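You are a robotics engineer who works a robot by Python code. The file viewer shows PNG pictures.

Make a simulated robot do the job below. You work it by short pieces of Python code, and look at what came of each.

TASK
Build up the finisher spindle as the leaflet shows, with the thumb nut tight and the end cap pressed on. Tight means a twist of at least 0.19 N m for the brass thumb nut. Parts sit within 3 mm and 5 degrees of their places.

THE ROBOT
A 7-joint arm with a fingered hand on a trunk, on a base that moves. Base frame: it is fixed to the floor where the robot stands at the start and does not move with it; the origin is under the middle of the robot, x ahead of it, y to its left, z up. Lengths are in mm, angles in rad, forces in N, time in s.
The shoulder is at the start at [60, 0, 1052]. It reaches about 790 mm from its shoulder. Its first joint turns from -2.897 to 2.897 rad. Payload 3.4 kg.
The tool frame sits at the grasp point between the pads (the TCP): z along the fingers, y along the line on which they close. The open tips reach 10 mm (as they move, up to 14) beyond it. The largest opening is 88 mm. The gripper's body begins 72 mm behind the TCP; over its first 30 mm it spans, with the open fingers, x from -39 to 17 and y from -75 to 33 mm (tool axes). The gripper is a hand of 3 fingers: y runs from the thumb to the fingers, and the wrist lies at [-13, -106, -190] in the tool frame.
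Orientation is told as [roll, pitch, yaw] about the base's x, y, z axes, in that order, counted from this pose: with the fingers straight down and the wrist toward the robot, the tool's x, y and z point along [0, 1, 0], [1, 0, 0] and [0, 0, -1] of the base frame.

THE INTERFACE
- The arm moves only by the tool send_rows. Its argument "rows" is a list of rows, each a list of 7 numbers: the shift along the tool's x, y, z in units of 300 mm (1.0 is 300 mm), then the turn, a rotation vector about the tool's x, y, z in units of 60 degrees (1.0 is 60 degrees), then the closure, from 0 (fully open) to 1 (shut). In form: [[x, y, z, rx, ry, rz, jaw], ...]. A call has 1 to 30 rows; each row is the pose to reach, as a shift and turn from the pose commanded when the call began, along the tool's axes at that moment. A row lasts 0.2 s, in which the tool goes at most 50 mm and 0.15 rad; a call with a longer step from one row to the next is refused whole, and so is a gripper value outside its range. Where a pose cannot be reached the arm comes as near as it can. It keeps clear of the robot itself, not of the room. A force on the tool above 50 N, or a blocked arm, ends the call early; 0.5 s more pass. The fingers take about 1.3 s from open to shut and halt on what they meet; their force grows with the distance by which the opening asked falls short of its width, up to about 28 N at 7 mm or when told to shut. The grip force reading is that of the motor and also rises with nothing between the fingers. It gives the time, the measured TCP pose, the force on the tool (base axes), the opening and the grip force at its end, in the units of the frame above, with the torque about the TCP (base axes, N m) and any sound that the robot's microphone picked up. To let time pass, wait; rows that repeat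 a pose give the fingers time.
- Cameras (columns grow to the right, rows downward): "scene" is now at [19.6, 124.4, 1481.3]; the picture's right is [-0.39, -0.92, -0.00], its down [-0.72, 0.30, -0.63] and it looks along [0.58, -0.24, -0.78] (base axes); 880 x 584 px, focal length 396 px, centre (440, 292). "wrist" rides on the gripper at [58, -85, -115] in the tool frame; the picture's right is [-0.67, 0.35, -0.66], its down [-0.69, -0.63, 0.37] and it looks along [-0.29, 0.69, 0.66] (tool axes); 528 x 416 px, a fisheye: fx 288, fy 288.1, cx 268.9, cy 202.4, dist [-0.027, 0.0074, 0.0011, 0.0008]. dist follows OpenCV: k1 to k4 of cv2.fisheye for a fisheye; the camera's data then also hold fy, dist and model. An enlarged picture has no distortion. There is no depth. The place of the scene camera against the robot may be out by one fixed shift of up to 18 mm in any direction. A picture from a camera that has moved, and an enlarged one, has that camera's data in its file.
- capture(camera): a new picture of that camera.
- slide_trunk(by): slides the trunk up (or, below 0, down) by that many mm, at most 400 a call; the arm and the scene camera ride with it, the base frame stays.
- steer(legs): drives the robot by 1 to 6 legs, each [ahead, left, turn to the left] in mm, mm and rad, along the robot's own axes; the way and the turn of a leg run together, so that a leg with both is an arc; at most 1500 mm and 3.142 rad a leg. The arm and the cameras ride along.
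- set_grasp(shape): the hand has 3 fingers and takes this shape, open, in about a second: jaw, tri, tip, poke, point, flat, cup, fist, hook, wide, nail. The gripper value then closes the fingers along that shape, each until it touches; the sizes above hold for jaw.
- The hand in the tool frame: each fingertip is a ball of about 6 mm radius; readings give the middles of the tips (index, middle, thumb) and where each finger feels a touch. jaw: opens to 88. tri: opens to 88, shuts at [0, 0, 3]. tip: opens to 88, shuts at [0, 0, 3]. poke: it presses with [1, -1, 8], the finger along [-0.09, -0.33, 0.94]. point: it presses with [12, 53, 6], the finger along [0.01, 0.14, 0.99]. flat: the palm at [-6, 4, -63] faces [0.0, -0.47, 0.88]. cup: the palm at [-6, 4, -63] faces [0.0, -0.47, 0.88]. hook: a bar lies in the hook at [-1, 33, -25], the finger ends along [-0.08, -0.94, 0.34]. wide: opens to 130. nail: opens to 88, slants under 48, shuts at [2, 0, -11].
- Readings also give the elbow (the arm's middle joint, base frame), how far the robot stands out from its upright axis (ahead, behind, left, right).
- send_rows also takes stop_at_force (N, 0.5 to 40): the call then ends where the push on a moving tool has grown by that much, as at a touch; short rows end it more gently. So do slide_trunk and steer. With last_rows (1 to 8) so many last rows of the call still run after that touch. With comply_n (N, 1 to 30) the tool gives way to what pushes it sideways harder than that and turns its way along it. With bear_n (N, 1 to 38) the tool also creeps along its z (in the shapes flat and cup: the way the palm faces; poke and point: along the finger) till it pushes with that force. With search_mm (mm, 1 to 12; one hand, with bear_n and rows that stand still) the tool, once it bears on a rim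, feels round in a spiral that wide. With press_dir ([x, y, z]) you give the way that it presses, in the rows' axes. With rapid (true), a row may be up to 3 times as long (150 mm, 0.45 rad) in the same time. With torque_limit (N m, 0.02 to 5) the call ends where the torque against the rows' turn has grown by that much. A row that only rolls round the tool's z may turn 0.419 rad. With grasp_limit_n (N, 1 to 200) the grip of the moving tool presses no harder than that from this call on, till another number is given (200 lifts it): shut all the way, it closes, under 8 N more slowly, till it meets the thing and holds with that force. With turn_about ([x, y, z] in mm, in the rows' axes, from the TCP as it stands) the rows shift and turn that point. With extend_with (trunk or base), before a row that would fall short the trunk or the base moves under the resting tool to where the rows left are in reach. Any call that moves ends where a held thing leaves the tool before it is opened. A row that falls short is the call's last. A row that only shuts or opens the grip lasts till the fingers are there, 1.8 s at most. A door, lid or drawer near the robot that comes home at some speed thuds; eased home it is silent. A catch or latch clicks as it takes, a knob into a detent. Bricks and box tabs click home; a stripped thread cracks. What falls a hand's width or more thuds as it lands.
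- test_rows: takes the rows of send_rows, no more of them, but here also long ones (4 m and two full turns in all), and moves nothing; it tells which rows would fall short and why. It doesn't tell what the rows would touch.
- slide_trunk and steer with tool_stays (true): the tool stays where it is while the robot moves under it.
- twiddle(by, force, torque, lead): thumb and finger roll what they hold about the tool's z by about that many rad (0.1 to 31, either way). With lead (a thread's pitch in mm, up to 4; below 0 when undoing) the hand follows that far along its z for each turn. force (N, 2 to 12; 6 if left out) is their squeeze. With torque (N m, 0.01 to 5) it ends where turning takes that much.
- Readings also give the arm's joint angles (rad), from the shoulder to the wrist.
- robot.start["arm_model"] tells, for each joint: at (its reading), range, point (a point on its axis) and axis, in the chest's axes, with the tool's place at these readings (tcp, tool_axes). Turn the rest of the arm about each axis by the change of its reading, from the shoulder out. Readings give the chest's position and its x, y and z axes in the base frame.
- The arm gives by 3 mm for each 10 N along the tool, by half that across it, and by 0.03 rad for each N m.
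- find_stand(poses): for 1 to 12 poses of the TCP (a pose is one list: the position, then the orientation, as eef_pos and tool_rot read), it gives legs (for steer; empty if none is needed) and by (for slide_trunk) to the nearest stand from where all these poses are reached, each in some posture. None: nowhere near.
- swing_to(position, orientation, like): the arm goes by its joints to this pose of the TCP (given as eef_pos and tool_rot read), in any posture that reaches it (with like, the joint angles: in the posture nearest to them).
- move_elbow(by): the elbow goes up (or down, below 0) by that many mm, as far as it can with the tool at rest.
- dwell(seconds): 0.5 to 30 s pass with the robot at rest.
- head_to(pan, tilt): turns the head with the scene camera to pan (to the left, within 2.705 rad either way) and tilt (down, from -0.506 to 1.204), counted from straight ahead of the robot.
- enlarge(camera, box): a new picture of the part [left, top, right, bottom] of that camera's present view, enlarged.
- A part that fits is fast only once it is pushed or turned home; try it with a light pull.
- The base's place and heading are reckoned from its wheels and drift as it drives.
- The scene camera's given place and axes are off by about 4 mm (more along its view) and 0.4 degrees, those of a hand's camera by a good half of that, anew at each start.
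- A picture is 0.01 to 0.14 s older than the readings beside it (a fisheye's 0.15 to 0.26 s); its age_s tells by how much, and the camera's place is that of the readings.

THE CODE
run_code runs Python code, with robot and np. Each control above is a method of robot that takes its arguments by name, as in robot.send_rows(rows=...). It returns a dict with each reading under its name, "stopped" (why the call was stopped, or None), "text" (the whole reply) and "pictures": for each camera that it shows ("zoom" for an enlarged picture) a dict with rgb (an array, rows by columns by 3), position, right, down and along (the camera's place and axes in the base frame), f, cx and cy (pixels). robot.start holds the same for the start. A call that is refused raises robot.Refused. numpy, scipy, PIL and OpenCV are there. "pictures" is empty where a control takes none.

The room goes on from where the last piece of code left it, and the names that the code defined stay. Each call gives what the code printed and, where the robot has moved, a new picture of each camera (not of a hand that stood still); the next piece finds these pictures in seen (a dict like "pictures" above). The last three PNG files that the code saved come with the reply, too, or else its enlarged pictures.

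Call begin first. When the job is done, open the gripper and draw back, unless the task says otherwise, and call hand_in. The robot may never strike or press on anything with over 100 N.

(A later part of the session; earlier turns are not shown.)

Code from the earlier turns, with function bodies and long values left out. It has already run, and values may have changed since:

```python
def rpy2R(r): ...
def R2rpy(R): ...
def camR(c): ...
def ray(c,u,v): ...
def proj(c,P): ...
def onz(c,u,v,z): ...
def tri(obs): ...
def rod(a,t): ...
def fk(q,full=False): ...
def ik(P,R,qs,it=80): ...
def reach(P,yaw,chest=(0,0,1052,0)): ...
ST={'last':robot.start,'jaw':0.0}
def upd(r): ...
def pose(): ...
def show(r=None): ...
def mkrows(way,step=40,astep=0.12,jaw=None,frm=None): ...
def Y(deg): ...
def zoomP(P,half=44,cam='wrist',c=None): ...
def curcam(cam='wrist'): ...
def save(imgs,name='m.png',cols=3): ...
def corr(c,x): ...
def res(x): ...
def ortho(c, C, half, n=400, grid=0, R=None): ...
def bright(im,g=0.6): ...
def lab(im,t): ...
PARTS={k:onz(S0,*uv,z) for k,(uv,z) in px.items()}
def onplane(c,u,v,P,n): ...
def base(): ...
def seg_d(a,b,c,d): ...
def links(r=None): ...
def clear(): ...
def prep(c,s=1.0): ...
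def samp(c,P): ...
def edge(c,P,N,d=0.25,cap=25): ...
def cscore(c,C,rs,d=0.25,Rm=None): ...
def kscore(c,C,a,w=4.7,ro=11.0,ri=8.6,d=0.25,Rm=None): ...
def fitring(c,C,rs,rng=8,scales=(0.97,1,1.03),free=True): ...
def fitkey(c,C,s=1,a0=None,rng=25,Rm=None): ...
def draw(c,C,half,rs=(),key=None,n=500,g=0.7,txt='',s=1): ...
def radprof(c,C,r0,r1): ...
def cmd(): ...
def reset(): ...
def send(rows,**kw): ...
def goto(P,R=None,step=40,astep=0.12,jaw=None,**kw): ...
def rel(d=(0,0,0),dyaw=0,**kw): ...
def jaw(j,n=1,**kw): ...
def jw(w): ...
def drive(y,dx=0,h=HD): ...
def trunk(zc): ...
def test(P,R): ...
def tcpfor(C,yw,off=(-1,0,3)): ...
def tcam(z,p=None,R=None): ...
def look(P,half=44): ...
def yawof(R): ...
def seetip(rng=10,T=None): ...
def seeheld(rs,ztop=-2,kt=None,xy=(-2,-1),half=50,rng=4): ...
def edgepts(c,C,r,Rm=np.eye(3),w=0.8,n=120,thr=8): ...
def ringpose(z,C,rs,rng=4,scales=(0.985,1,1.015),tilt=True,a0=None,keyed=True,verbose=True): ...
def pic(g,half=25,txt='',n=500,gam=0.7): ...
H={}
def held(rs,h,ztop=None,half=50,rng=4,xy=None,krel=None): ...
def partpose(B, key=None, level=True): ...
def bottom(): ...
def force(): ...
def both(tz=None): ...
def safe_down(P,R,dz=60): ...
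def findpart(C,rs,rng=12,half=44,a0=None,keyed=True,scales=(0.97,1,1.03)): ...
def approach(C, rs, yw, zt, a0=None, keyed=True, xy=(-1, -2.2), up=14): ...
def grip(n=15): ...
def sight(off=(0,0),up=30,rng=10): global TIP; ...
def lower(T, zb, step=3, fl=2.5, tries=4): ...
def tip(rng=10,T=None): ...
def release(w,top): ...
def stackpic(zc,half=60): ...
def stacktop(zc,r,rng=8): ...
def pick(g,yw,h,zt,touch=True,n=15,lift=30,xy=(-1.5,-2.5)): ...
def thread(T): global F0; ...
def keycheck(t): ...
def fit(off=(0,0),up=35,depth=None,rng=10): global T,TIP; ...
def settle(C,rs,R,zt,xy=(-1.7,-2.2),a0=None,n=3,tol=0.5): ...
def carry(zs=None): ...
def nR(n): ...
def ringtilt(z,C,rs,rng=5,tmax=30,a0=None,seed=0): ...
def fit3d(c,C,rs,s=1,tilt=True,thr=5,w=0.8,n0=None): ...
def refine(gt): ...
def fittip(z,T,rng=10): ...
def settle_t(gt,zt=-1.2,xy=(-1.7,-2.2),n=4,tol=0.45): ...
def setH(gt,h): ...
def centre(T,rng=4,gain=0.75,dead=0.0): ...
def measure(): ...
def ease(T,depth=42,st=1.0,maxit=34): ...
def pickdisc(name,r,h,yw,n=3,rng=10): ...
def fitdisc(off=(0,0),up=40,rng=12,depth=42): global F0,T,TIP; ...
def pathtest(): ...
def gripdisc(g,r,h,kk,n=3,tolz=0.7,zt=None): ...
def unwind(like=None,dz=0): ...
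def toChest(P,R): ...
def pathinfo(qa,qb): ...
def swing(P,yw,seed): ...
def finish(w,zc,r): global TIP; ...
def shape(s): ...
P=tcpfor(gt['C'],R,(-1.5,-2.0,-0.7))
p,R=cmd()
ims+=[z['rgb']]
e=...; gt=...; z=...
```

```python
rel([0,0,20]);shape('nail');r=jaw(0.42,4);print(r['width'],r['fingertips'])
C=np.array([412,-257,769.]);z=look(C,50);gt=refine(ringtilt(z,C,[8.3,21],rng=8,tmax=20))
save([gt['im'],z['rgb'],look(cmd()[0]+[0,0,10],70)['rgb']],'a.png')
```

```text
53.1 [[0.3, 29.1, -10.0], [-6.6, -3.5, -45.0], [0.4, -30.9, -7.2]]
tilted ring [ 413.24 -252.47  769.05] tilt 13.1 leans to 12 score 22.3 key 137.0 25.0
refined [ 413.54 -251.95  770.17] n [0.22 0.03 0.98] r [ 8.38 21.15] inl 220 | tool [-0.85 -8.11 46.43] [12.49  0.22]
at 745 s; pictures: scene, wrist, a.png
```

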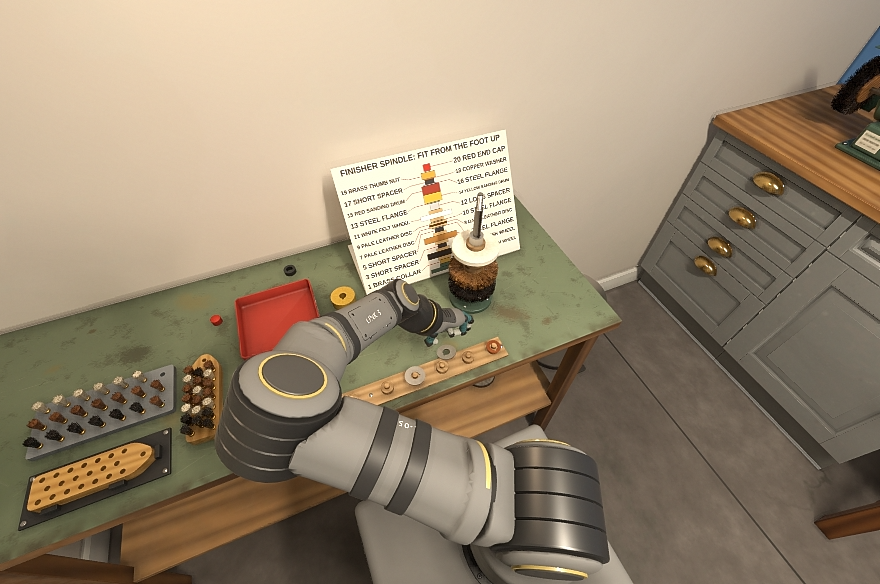

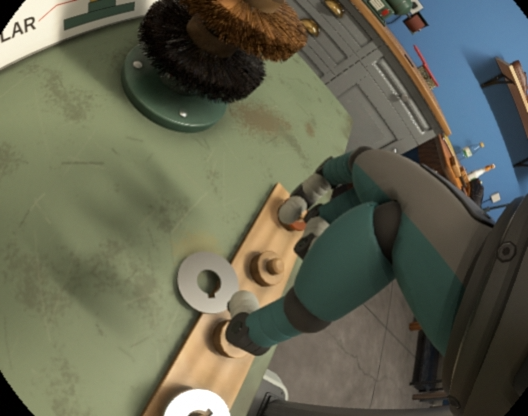

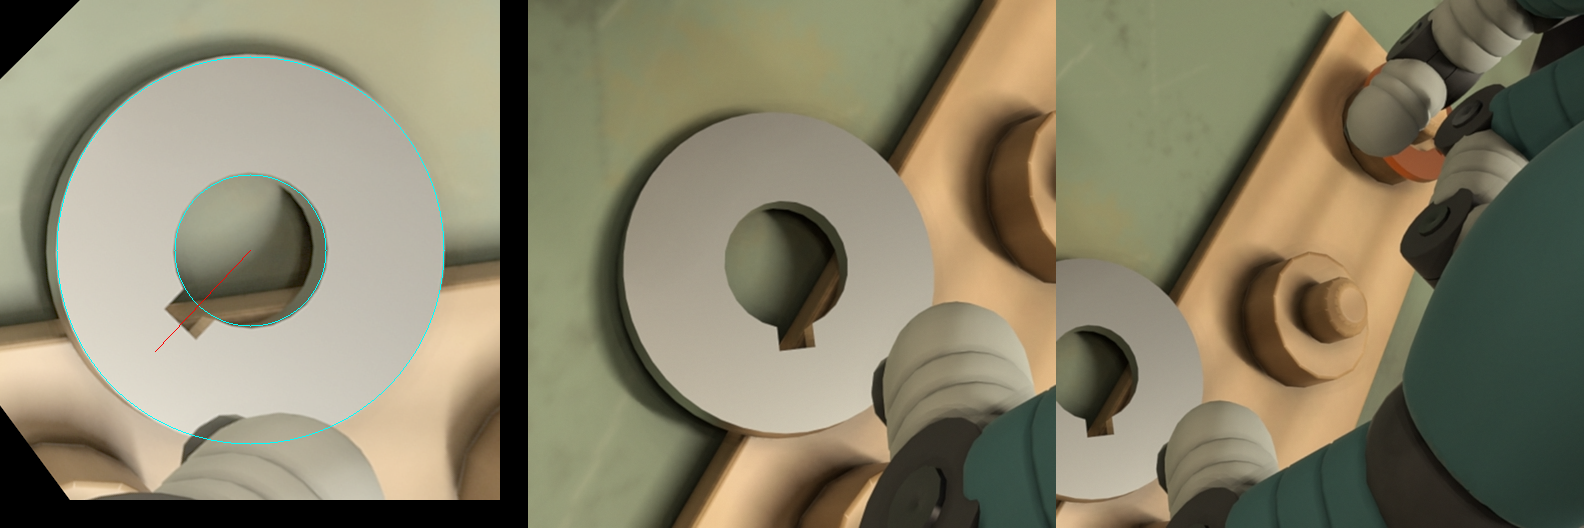

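```python
R=Y(-82.5);P=tcpfor(gt['C'],R,(-1.8,-2.3,-12))
goto(P+[0,0,14],R,step=10)
gt,e=settle_t(gt,zt=2,xy=(-1.8,-2.3),n=3,tol=1.5)
r=rel([0,0,-18],step=1.5,stop_at_force=2);show();print(force())
gt,e=settle_t(gt,zt=-12,xy=(-1.8,-2.3),n=1);print(e,ST['last']['fingertips'],ST['last'].get('touch'))
save([gt['z']['rgb'],zoomP(cmd()[0],40,'scene')['rgb']],'a.png')
```

```text
refined [ 413.77 -250.53  767.79] n [0.22 0.03 0.98] r [ 8.17 20.63] inl 217 | tool [-1.26 -3.29  5.02] [12.49  0.18]
refined [ 414.2  -250.6   768.79] n [0.22 0.03 0.98] r [ 8.39 21.18] inl 220 | tool [-1.25 -2.16  1.82] [12.48  0.17]
STOPPED: stopped in row 9: the force on the tool changed by as much as was asked; the commanded pose now lies on the row's line, as far along as the tool got
t 749.5 pos [414.9, -252.8, 762.0] rot [  0.    -0.06 -82.68] F [0.4, 0.0, 0.5] T [0.05, 0.02, -0.01] w 53.0 g 3.2
[ 0.03 -0.23  1.06]
refined [ 413.17 -251.55  771.34] n [0.22 0.03 0.98] r [ 8.49 21.42] inl 186 | tool [-1.55 -1.45 -9.34] [12.43  0.09]
[0.25 0.85 2.66] [[0.3, 29.1, -10.0], [-6.6, -3.5, -45.0], [0.4, -30.9, -7.2]] [None, None, [-3.3, -29.4, 0.9]]
at 750 s; pictures: scene, wrist, a.png
```

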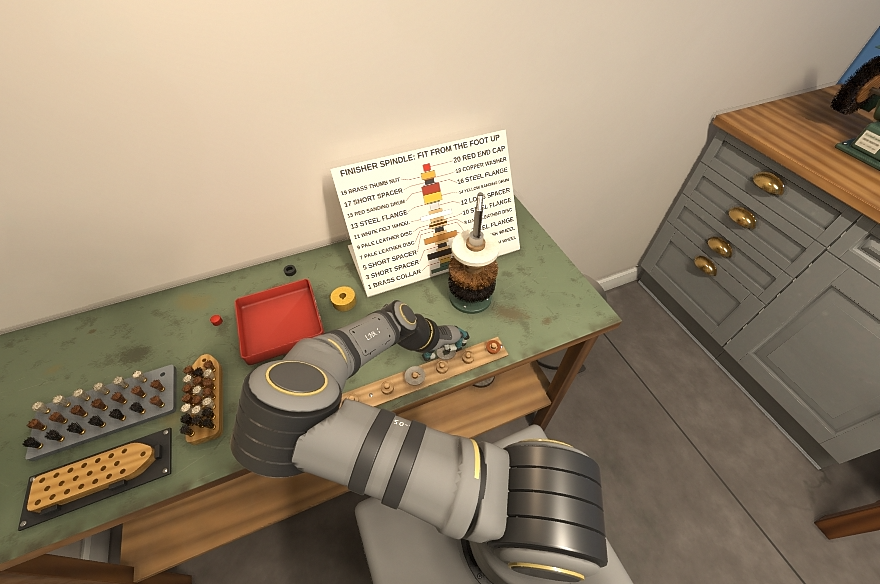

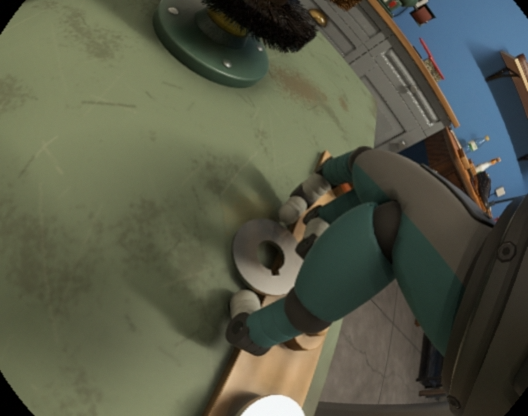

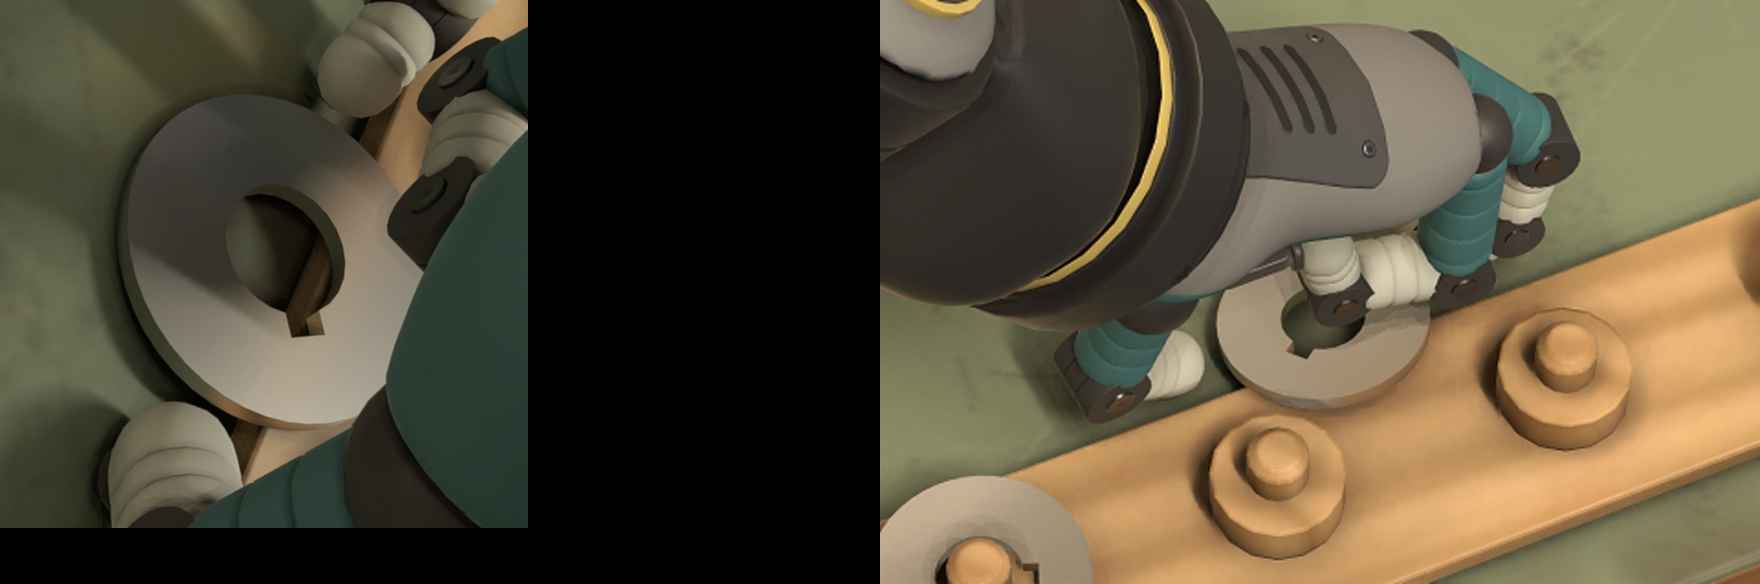

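```python
r=jaw(0.47,4);print(r['width'],r['fingertips'],r.get('touch'),r['mean force'])
r=rel([0,0,-6],step=1,stop_at_force=2);show();print(force(),ST['last']['fingertips'],ST['last'].get('touch'))
gt,e=settle_t(gt,zt=-12,xy=(-1.8,-2.3),n=1)
save([gt['z']['rgb'],zoomP(cmd()[0],30,'scene')['rgb']],'a.png')
```

```text
46.0 [[0.6, 29.0, -9.7], [-7.7, -2.6, -40.3], [-0.1, -30.5, -10.7]] None [0.07, -0.12, 0.37]
t 753.0 pos [415.8, -253.5, 756.5] rot [  0.    -0.17 -82.68] F [0.1, -0.1, 0.6] T [0.01, 0.0, -0.01] w 46.2 g 0.1
[ 0.   -0.3  -0.01] [[0.6, 29.0, -9.7], [-6.3, -3.4, -39.3], [-0.1, -30.5, -10.7]] None
refined [ 413.19 -250.97  770.04] n [0.22 0.03 0.98] r [ 8.22 20.77] inl 191 | tool [ -1.87  -2.41 -13.8 ] [12.44  0.1 ]
at 754 s; pictures: scene, wrist, a.png
```

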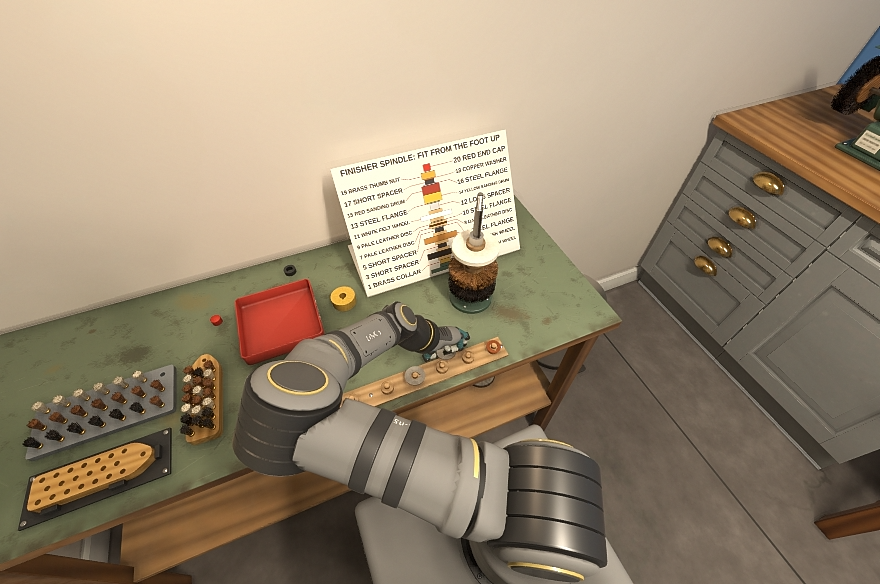

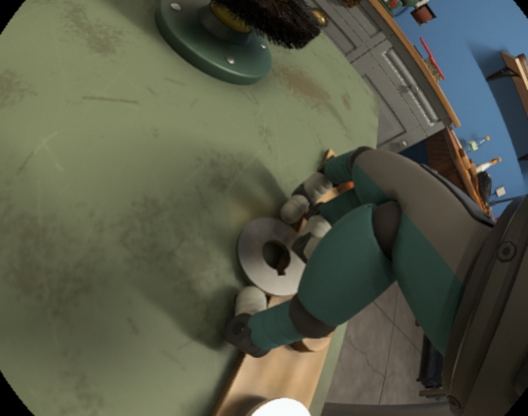

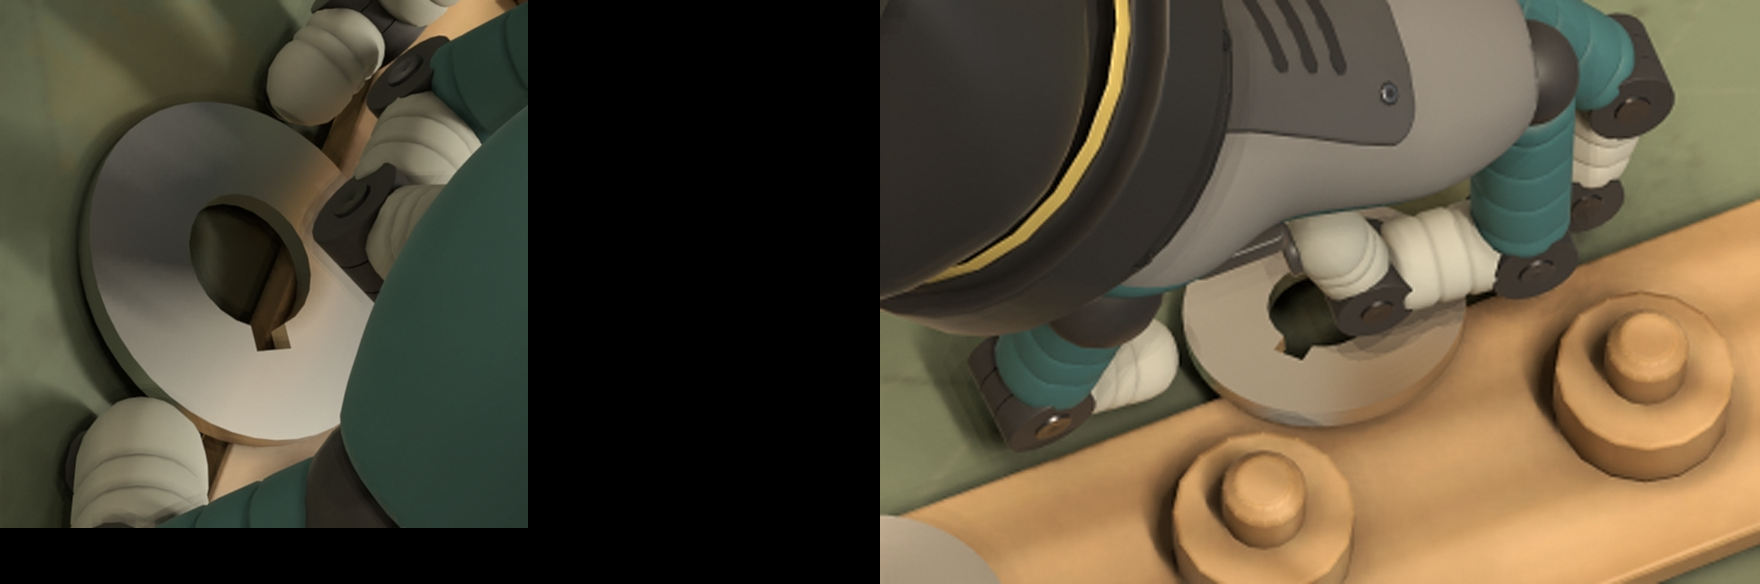

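```python
r=rel([0,0,-1.5],step=0.7,stop_at_force=1.5);print(force(),ST['last'].get('touch'))
grip(4);gt,e=settle_t(gt,n=1)
rel([0,0,5],step=2);gt['C']=gt['C']+[0,0,5];z=look(gt['C'],60);gt=refine(ringtilt(z,gt['C'],[8.3,21],rng=4,tmax=25));ims=[z['rgb']]
for i in range(3):
    upd(robot.dwell(seconds=3));print(ST['last']['width'],ST['last']['fingertips'],ST['last'].get('touch'));gt,e=settle_t(gt,n=1)
save(ims+[gt['z']['rgb']],'a.png')
```

```text
STOPPED: stopped in row 3: the force on the tool changed by as much as was asked; the commanded pose now lies on the row's line, as far along as the tool got
[0.59 0.24 0.92] [None, None, [-3.1, -25.9, -4.5]]
w 37.7 g 3.8 [[1.0, 24.3, -10.2], [-7.5, -3.0, -44.9], [0.9, -25.9, -12.7]] [[1.0, 20.3, -8.8], None, [-0.2, -21.2, -11.1]] [0.08, 0.09, 0.37]
refined [ 413.96 -251.76  770.29] n [0.2  0.02 0.98] r [ 8.35 21.07] inl 173 | tool [ -1.5   -1.93 -13.99] [11.69  0.17]
tilted ring [ 414.14 -251.64  775.08] tilt 11.3 leans to -1 score 17.1 key 133.0 25.0
refined [ 413.78 -252.2   774.3 ] n [0.18 0.02 0.98] r [ 8.25 20.84] inl 157 | tool [ -1.55  -1.79 -13.8 ] [10.59  0.48]
37.0 [[0.7, 23.5, -10.9], [-7.5, -3.0, -44.9], [0.5, -26.1, -10.9]] [[0.1, 19.6, -10.4], None, [-2.4, -20.8, -4.8]]
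refined [ 413.31 -251.17  771.38] n [0.23 0.06 0.97] r [ 7.76 20.45] inl 124 | tool [ -1.89  -2.88 -10.89] [13.59 -1.74]
37.0 [[0.7, 23.5, -10.9], [-7.5, -3.0, -44.9], [0.5, -26.1, -10.9]] [[-0.4, 19.9, -11.2], None, [-2.1, -20.7, -4.8]]
refined [ 413.24 -251.25  771.29] n [0.24 0.07 0.97] r [ 7.95 20.97] inl 118 | tool [ -1.96  -2.8  -10.79] [13.85 -1.96]
37.0 [[0.7, 23.5, -10.9], [-7.5, -3.0, -44.9], [0.5, -26.1, -10.9]] [[0.1, 19.9, -10.9], None, [-1.8, -21.1, -5.0]]
refined [ 413.3  -251.16  771.41] n [0.23 0.06 0.97] r [ 7.98 21.02] inl 124 | tool [ -1.9   -2.88 -10.91] [13.67 -1.72]
at 767 s; pictures: scene, wrist, a.png
```

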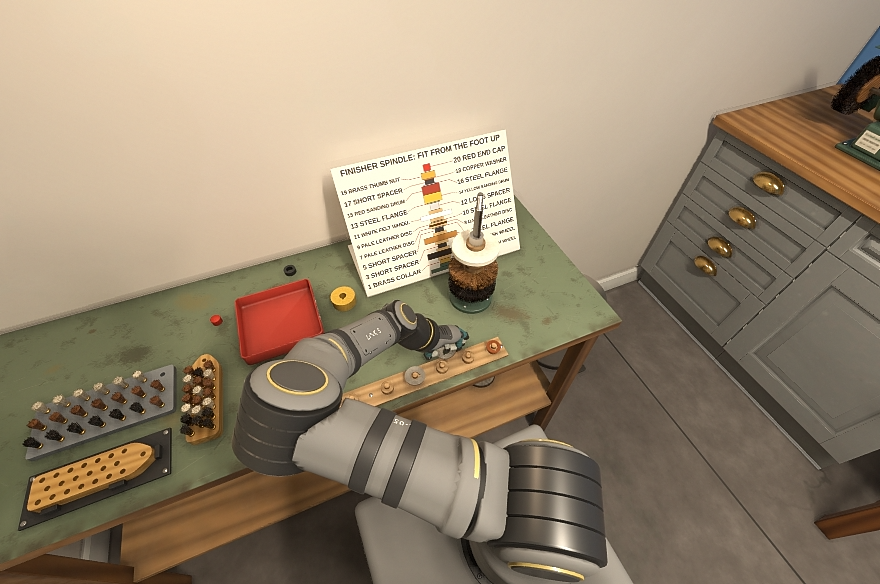

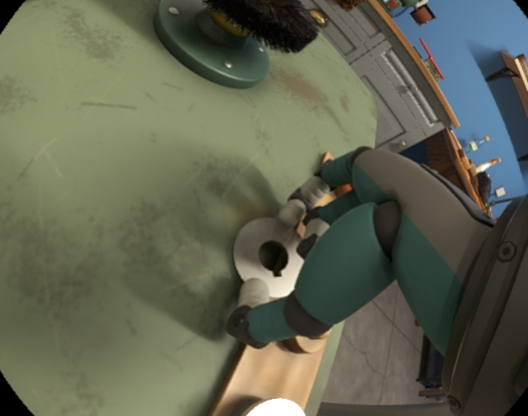

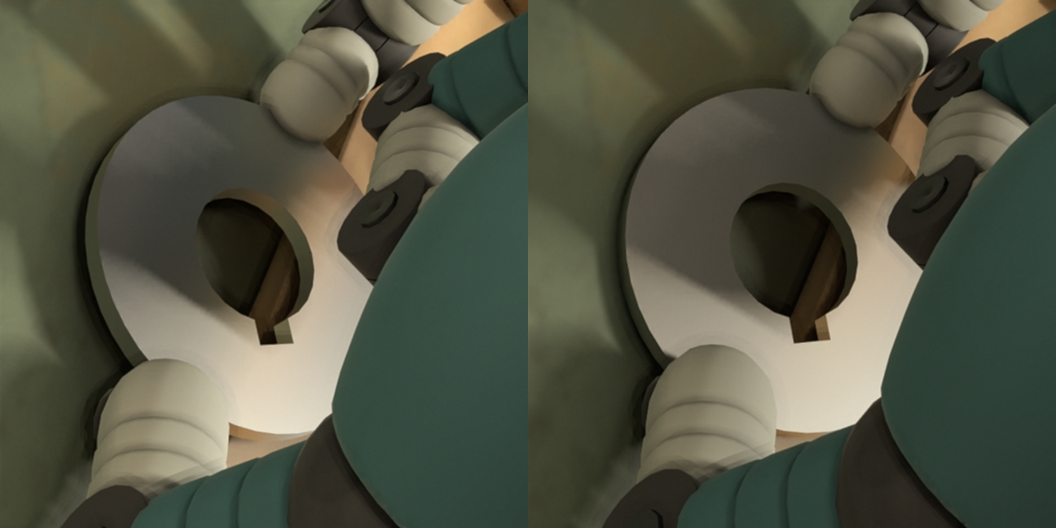

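```python
rel([0,0,8],step=3);gt['C']=gt['C']+[0,0,8];z=look(gt['C'],60);gt=refine(ringtilt(z,gt['C'],[8.3,21],rng=4,tmax=30));ims=[z['rgb']]
for i in range(3):
    r=upd(robot.dwell(seconds=4));print(ST['last']['width'],ST['last']['fingertips'],ST['last'].get('touch'))
z=look(gt['C'],60);gt=refine(ringtilt(z,gt['C'],[8.3,21],rng=4,tmax=30))
save(ims+[z['rgb'],zoomP(cmd()[0],30,'scene')['rgb'][:,176:704]],'a.png')
```

```text
tilted ring [ 413.89 -250.64  780.02] tilt 18.6 leans to 33 score 18.1 key 135.5 25.0
refined [ 413.97 -250.4   780.29] n [0.25 0.17 0.95] r [ 8.36 21.06] inl 165 | tool [ -1.67  -2.94 -12.09] [15.66 -7.52]
37.0 [[0.7, 23.5, -10.9], [-7.5, -3.0, -44.9], [0.5, -26.1, -10.9]] [[0.2, 18.3, -11.0], None, [-2.0, -21.1, -4.8]]
37.0 [[0.7, 23.5, -10.9], [-7.5, -3.0, -44.9], [0.5, -26.1, -10.9]] [[-0.2, 19.4, -11.3], None, [-1.8, -21.1, -4.8]]
37.0 [[0.7, 23.5, -10.9], [-7.5, -3.0, -44.9], [0.5, -26.1, -10.9]] [[-0.4, 18.9, -11.0], None, [-2.0, -21.2, -4.6]]
tilted ring [ 413.86 -250.69  779.97] tilt 18.6 leans to 33 score 18.0 key 135.5 25.0
refined [ 413.97 -250.41  780.28] n [0.25 0.17 0.95] r [ 8.36 21.06] inl 164 | tool [ -1.67  -2.93 -12.08] [15.65 -7.54]
at 780 s; pictures: scene, wrist, a.png
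```

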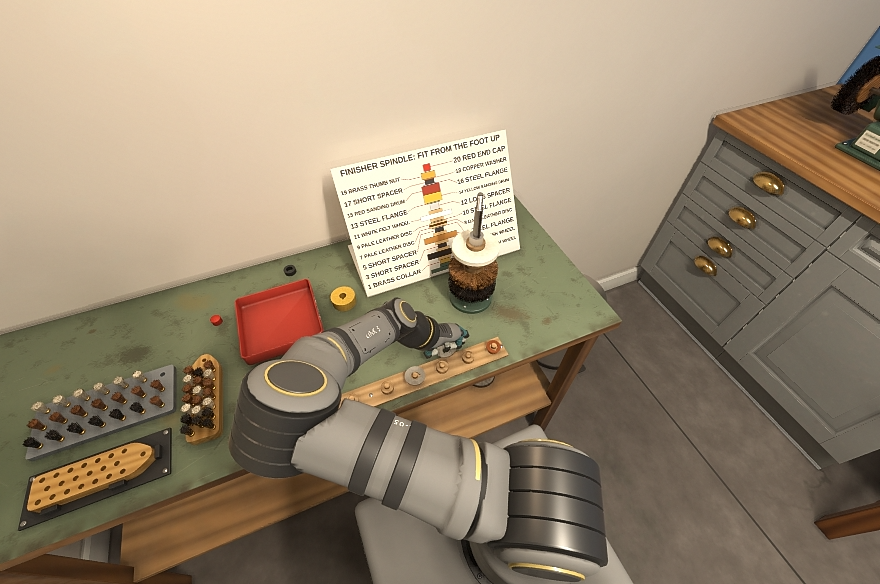

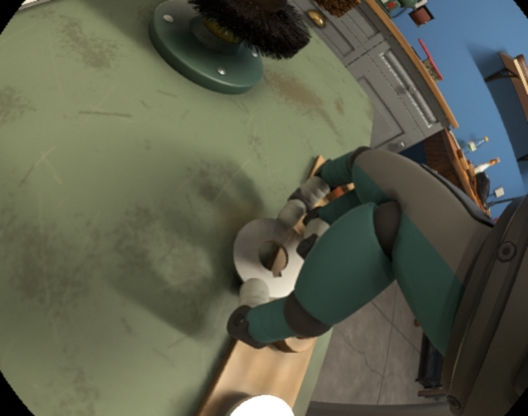

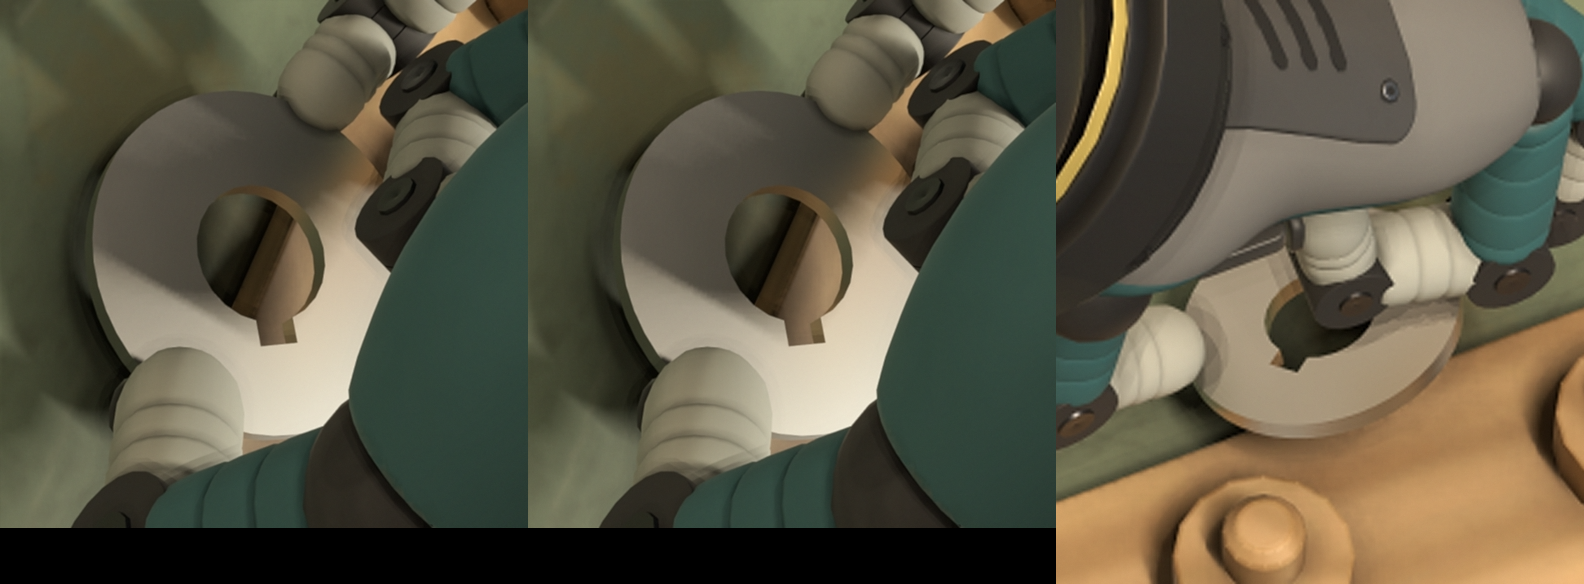

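```python
setH(gt,3)
rel([0,0,22],step=5)
B=np.array([395,-238,803.])
P,R=partpose(B,182);print(yawof(R),test(P,R))
goto(P,R,step=5,astep=0.06);show();print(ST['last']['joint angles'],ST['last'].get('touch'))
g=measure();print(g['t'],np.degrees(g['n'][:2]),g['inl'])
Cp=np.array([378.5,-229,778.3]);z=look(Cp,50);gp=ringpose(z,Cp,[12.5],8,keyed=False,tilt=False)
save([g['z']['rgb'],draw(z,gp['Cp'],35,[12.5])],'a.png')
```

```text
{'t': array([ -1.67,  -2.93, -12.08]), 'n': array([ 0.27, -0.13, -0.95]), 'k': array([-0.61, -0.79, -0.07]), 'h': 3, 'rs': [8.3, 21], 'krel': np.float64(217.62713415925427)} 24.992414
-35.13215720325853 every row is in reach
fingertips at the last pose, as now bent (base frame): [[418.0, -251.0, 802.0], [390.0, -252.0, 836.0], [377.0, -222.0, 809.0]]
t 785.1 pos [398.7, -235.3, 795.3] rot [ 16.21   7.56 -34.84] F [-0.3, 0.7, -0.2] T [0.01, 0.02, 0.03] w 37.0 g 2.8
[2.642, -0.693, 2.55, 2.419, -0.311, -0.443, 1.293] [[0.2, 19.8, -11.3], None, [-2.9, -20.7, -5.0]]
[ -1.95  -2.77 -11.87] [-1.49 -2.18] 167
ring at plane [ 382.47 -227.18  778.3 ] by scale [ 383.36 -229.05  772.81] r [12.07] tilt [-0.  0.] inl 31 60 sc 10.5 key None 0.0
at 785 s; pictures: scene, wrist, a.png
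```

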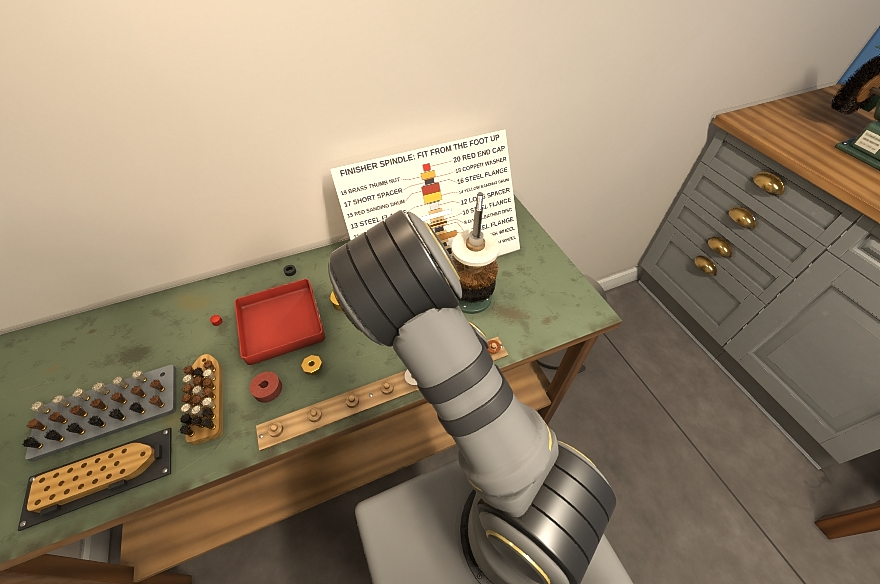

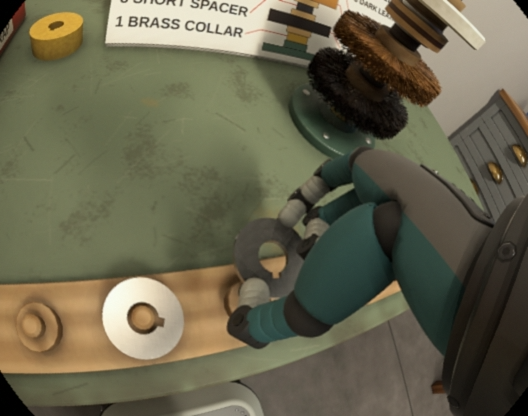

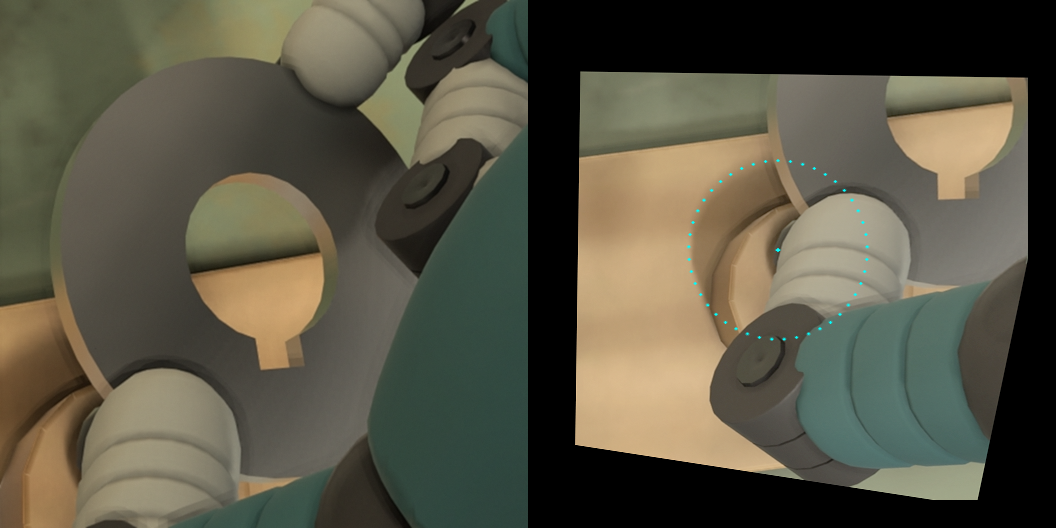

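```python
H['t']=g['t'];H['n']=g['nt']
B=np.array([378.2,-232.8,791.]);P,R=partpose(B+[0,0,8],182);print(test(P-[0,0,20],R))
goto(P,R,step=5,astep=0.06);goto(*partpose(B,182),step=3);show()
g=measure();print(g['C'],np.degrees(g['n'][:2]),g['inl'])
save([draw(g['z'],g['C'],25,[8.3,21]),draw(g['z'],np.r_[g['C'][:2],787.5],15,[3.5,6],g=.5)],'a.png')
```

```text
every row is in reach
fingertips at the last pose, as now bent (base frame): [[401.0, -245.0, 778.0], [374.0, -245.0, 813.0], [361.0, -217.0, 785.0]]
t 787.5 pos [380.5, -228.3, 783.2] rot [ 13.46   7.51 -35.41] F [-0.4, -0.1, -0.2] T [0.01, 0.0, 0.01] w 37.0 g 3.1
[ 377.9  -232.54  794.03] [-0.42 -0.47] 155
at 787 s; pictures: scene, wrist, a.png
```

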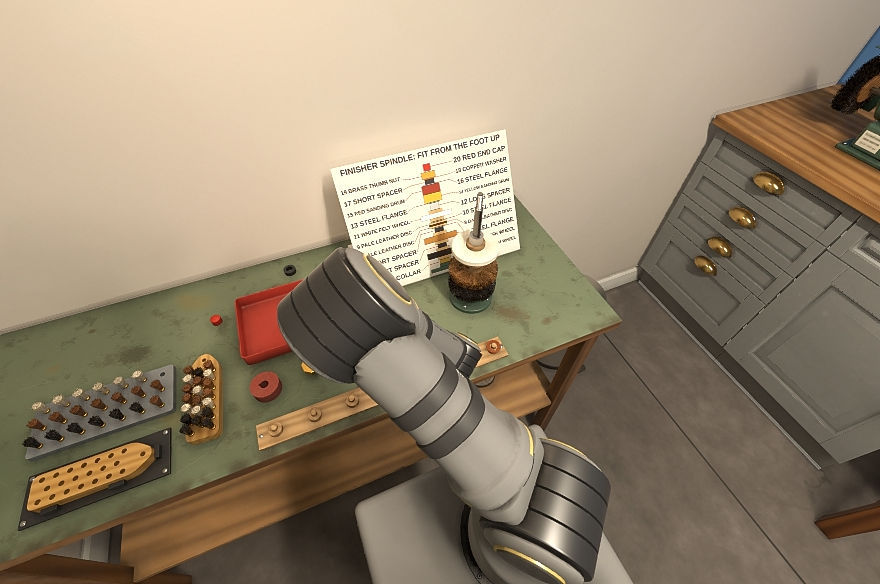

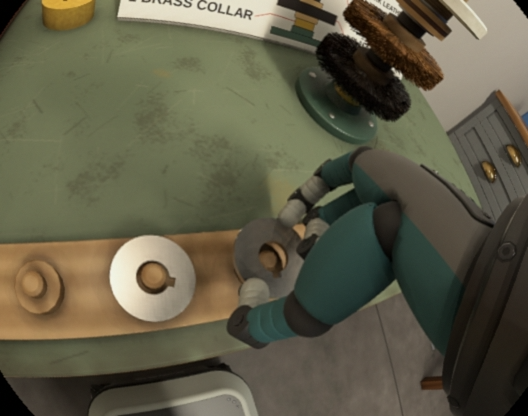

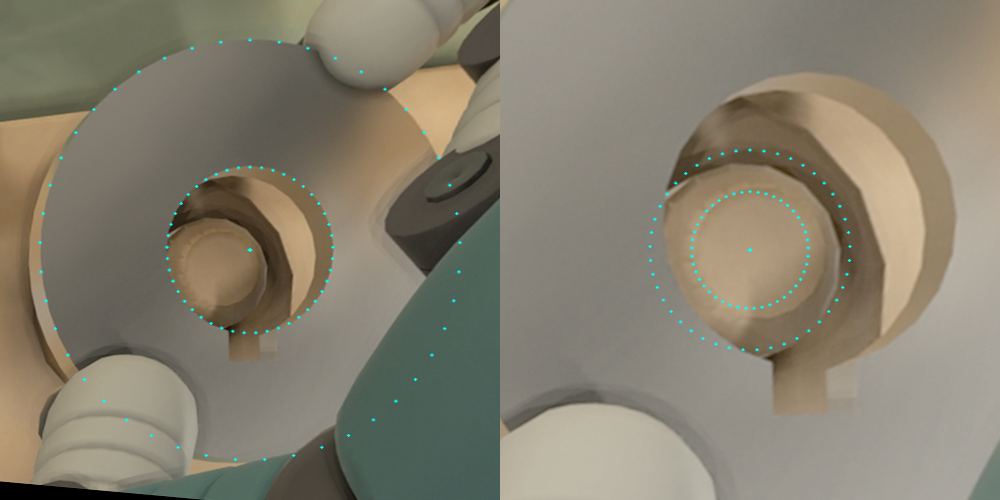

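```python
r=rel([0,0,-14],step=1.5,stop_at_force=1.5);show();print(bottom(),force(),ST['last'].get('touch'))
g=measure();print(g['C'],np.degrees(g['n'][:2]),g['inl'])
if g['C'][2]<785:
    rel([0,0,0.5]);r=jaw(0.40,6);print(r['width'],r.get('touch'))
    rel([0,0,10],step=2);rel([0,0,40],step=10)
    g=findpart(np.r_[g['C'][:2],781.3],[8.3,21],5)
save([pic(g,30)],'a.png')
```

```text
STOPPED: stopped in row 10: the force on the tool changed by as much as was asked; the commanded pose now lies on the row's line, as far along as the tool got
t 790.2 pos [379.9, -230.1, 770.2] rot [ 13.46   7.51 -35.41] F [0.1, 0.3, 1.1] T [0.01, 0.0, -0.03] w 36.7 g 2.8
[ 376.15 -233.14  778.55] [0.16 0.19 1.51] [[1.6, 19.8, -10.8], None, [-2.1, -21.2, -4.7]]
[ 376.3  -233.18  781.82] [-0.49  0.5 ] 131
51.5 None
ring at plane [ 375.69 -232.38  781.3 ] by scale [ 375.47 -231.94  782.44] r [ 8.39 21.12] tilt [ 0.15 -0.01] inl 197 214 sc 21.1 key 181.0 13.5
at 797 s; pictures: scene, wrist, a.png
```

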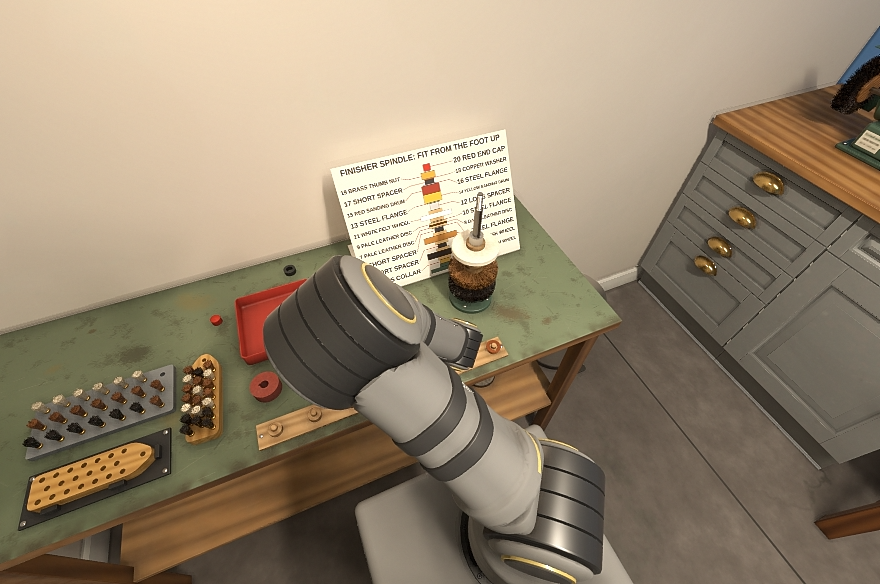

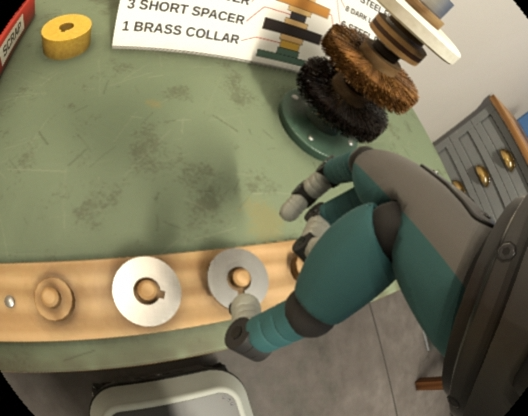

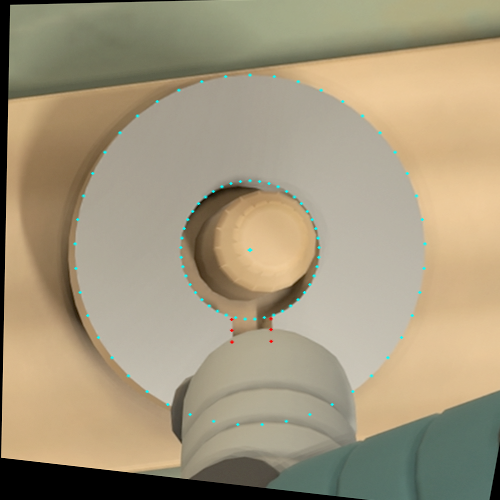

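```python
DOFF=np.array([375.6,-232.2,781.3])-PARTS['f3']
rel([0,0,80]);shape('jaw');print(ST['last']['joint angles'])
p,R=cmd()
for P,yw in [([380,-200,1220],-35),([380,-250,1220],-35),([380,-250,1220],-70)]:
    tt=test(P,yw);print(tt.split('\n')[0])
    if tt.startswith('every'): goto(P,yw);break
print(ST['last']['joint angles'],cmd()[0])
```

```text
[2.005, -0.19, 1.911, 2.545, -0.775, 0.003, 1.576]
every row is in reach
[0.585, -0.407, 0.569, 1.792, -0.216, 1.216, 0.77] [ 379.5  -200.16 1220.18]
at 803 s; pictures: scene, wrist
```

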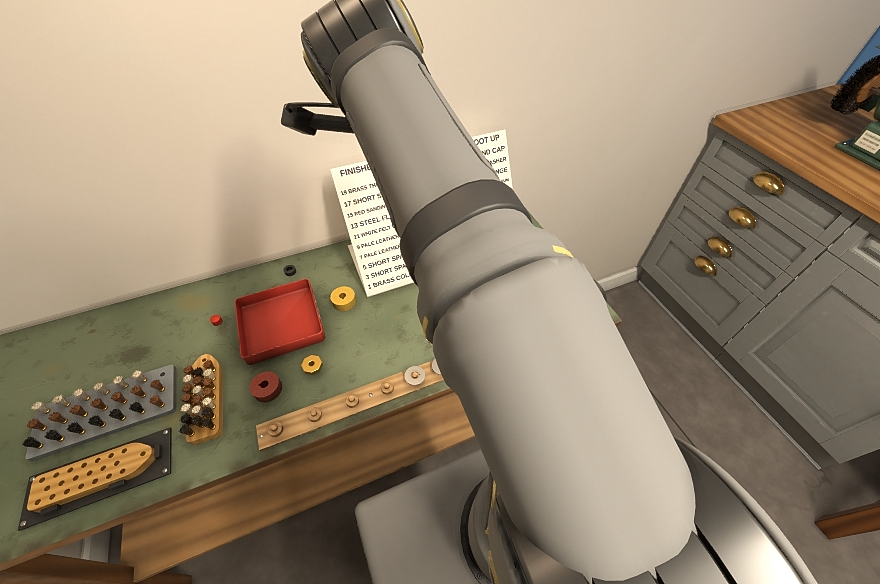

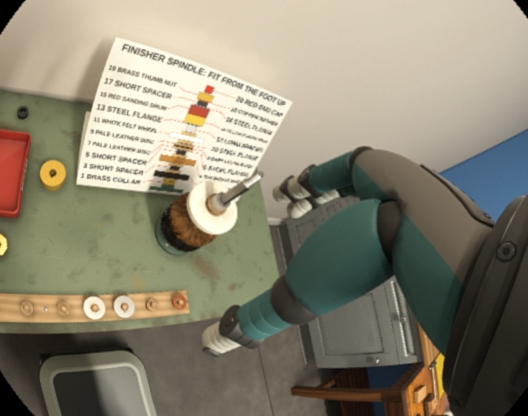

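```python
drive(-200,dx=-140)
g,ok=pickdisc('f3',21,3,-20,n=3);save([pic(g,35,gam=.6)],'a.png')
if ok: pathtest()
```

```text
base [-65.7, -202.5, 0.134] tcp [326.6, -150.4, 1219.9]
clear [475, 315, 273, 215]
[0.684, 0.567, 0.496, 2.34, -2.368, 0.501, 2.459]
ring at plane [ 375.65 -232.41  781.3 ] by scale [ 376.83 -234.07  778.28] r [ 8.16 20.59] tilt [-0.31  0.06] inl 173 198 sc 19.6 key 182.0 24.0
ring at plane [ 378.5  -233.64  778.28] by scale [ 377.46 -232.19  780.42] r [ 8.48 21.36] tilt [ 0.01 -0.13] inl 151 175 sc 17.5 key 181.5 23.1
refined [ 376.44 -232.24  780.04] n [ 0. -0.  1.] r [ 8.29 20.93] inl 142 | tool [-1.22 -3.01 -0.17] [-0.06  0.23]
refined [ 376.32 -232.29  781.22] n [ 0. -0.  1.] r [ 8.41 21.22] inl 124 | tool [-1.31 -3.1  -1.35] [-0.07  0.2 ]
refined [ 376.42 -232.35  781.01] n [ 0. -0.  1.] r [ 8.31 20.96] inl 132 | tool [-1.33 -2.98 -1.14] [-0.14  0.18]
w 36.7 g 2.6 [[4.4, 24.1, 4.0], [-8.7, 24.5, 3.2], [-0.6, -26.0, 2.4]] [[4.8, 19.4, 3.0], [-7.6, 18.9, 3.4], [-0.1, -22.2, 1.8]] [-0.23, -0.04, 0.31]
ring at plane [ 377.52 -232.9   780.87] by scale [ 377.31 -232.59  781.28] r [ 8.35 21.07] tilt [1.1  0.41] inl 121 160 sc 15.0 key 180.5 21.9
  in tool [-1.25 -2.06 -1.41] n [0.76 0.92] krel 200.5
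ring at plane [ 377.14 -232.43  785.43] by scale [ 377.15 -232.44  785.41] r [ 8.33 20.99] tilt [1.63 1.64] inl 152 177 sc 17.3 key 181.0 24.5
  in tool [-1.23 -2.12 -1.39] n [2.1  1.01] krel 201.0
ring at plane [ 377.13 -232.16  805.46] by scale [ 377.19 -232.26  805.33] r [ 8.35 20.95] tilt [1.61 1.76] inl 160 173 sc 15.8 key 180.6 23.4
  in tool [-1.24 -2.06 -1.26] n [2.2  0.98] krel 200.5
[0.705, 0.661, 0.504, 2.307, -2.44, 0.559, 2.477]
every row is in reach
at 819 s; pictures: scene, wrist, a.png
```

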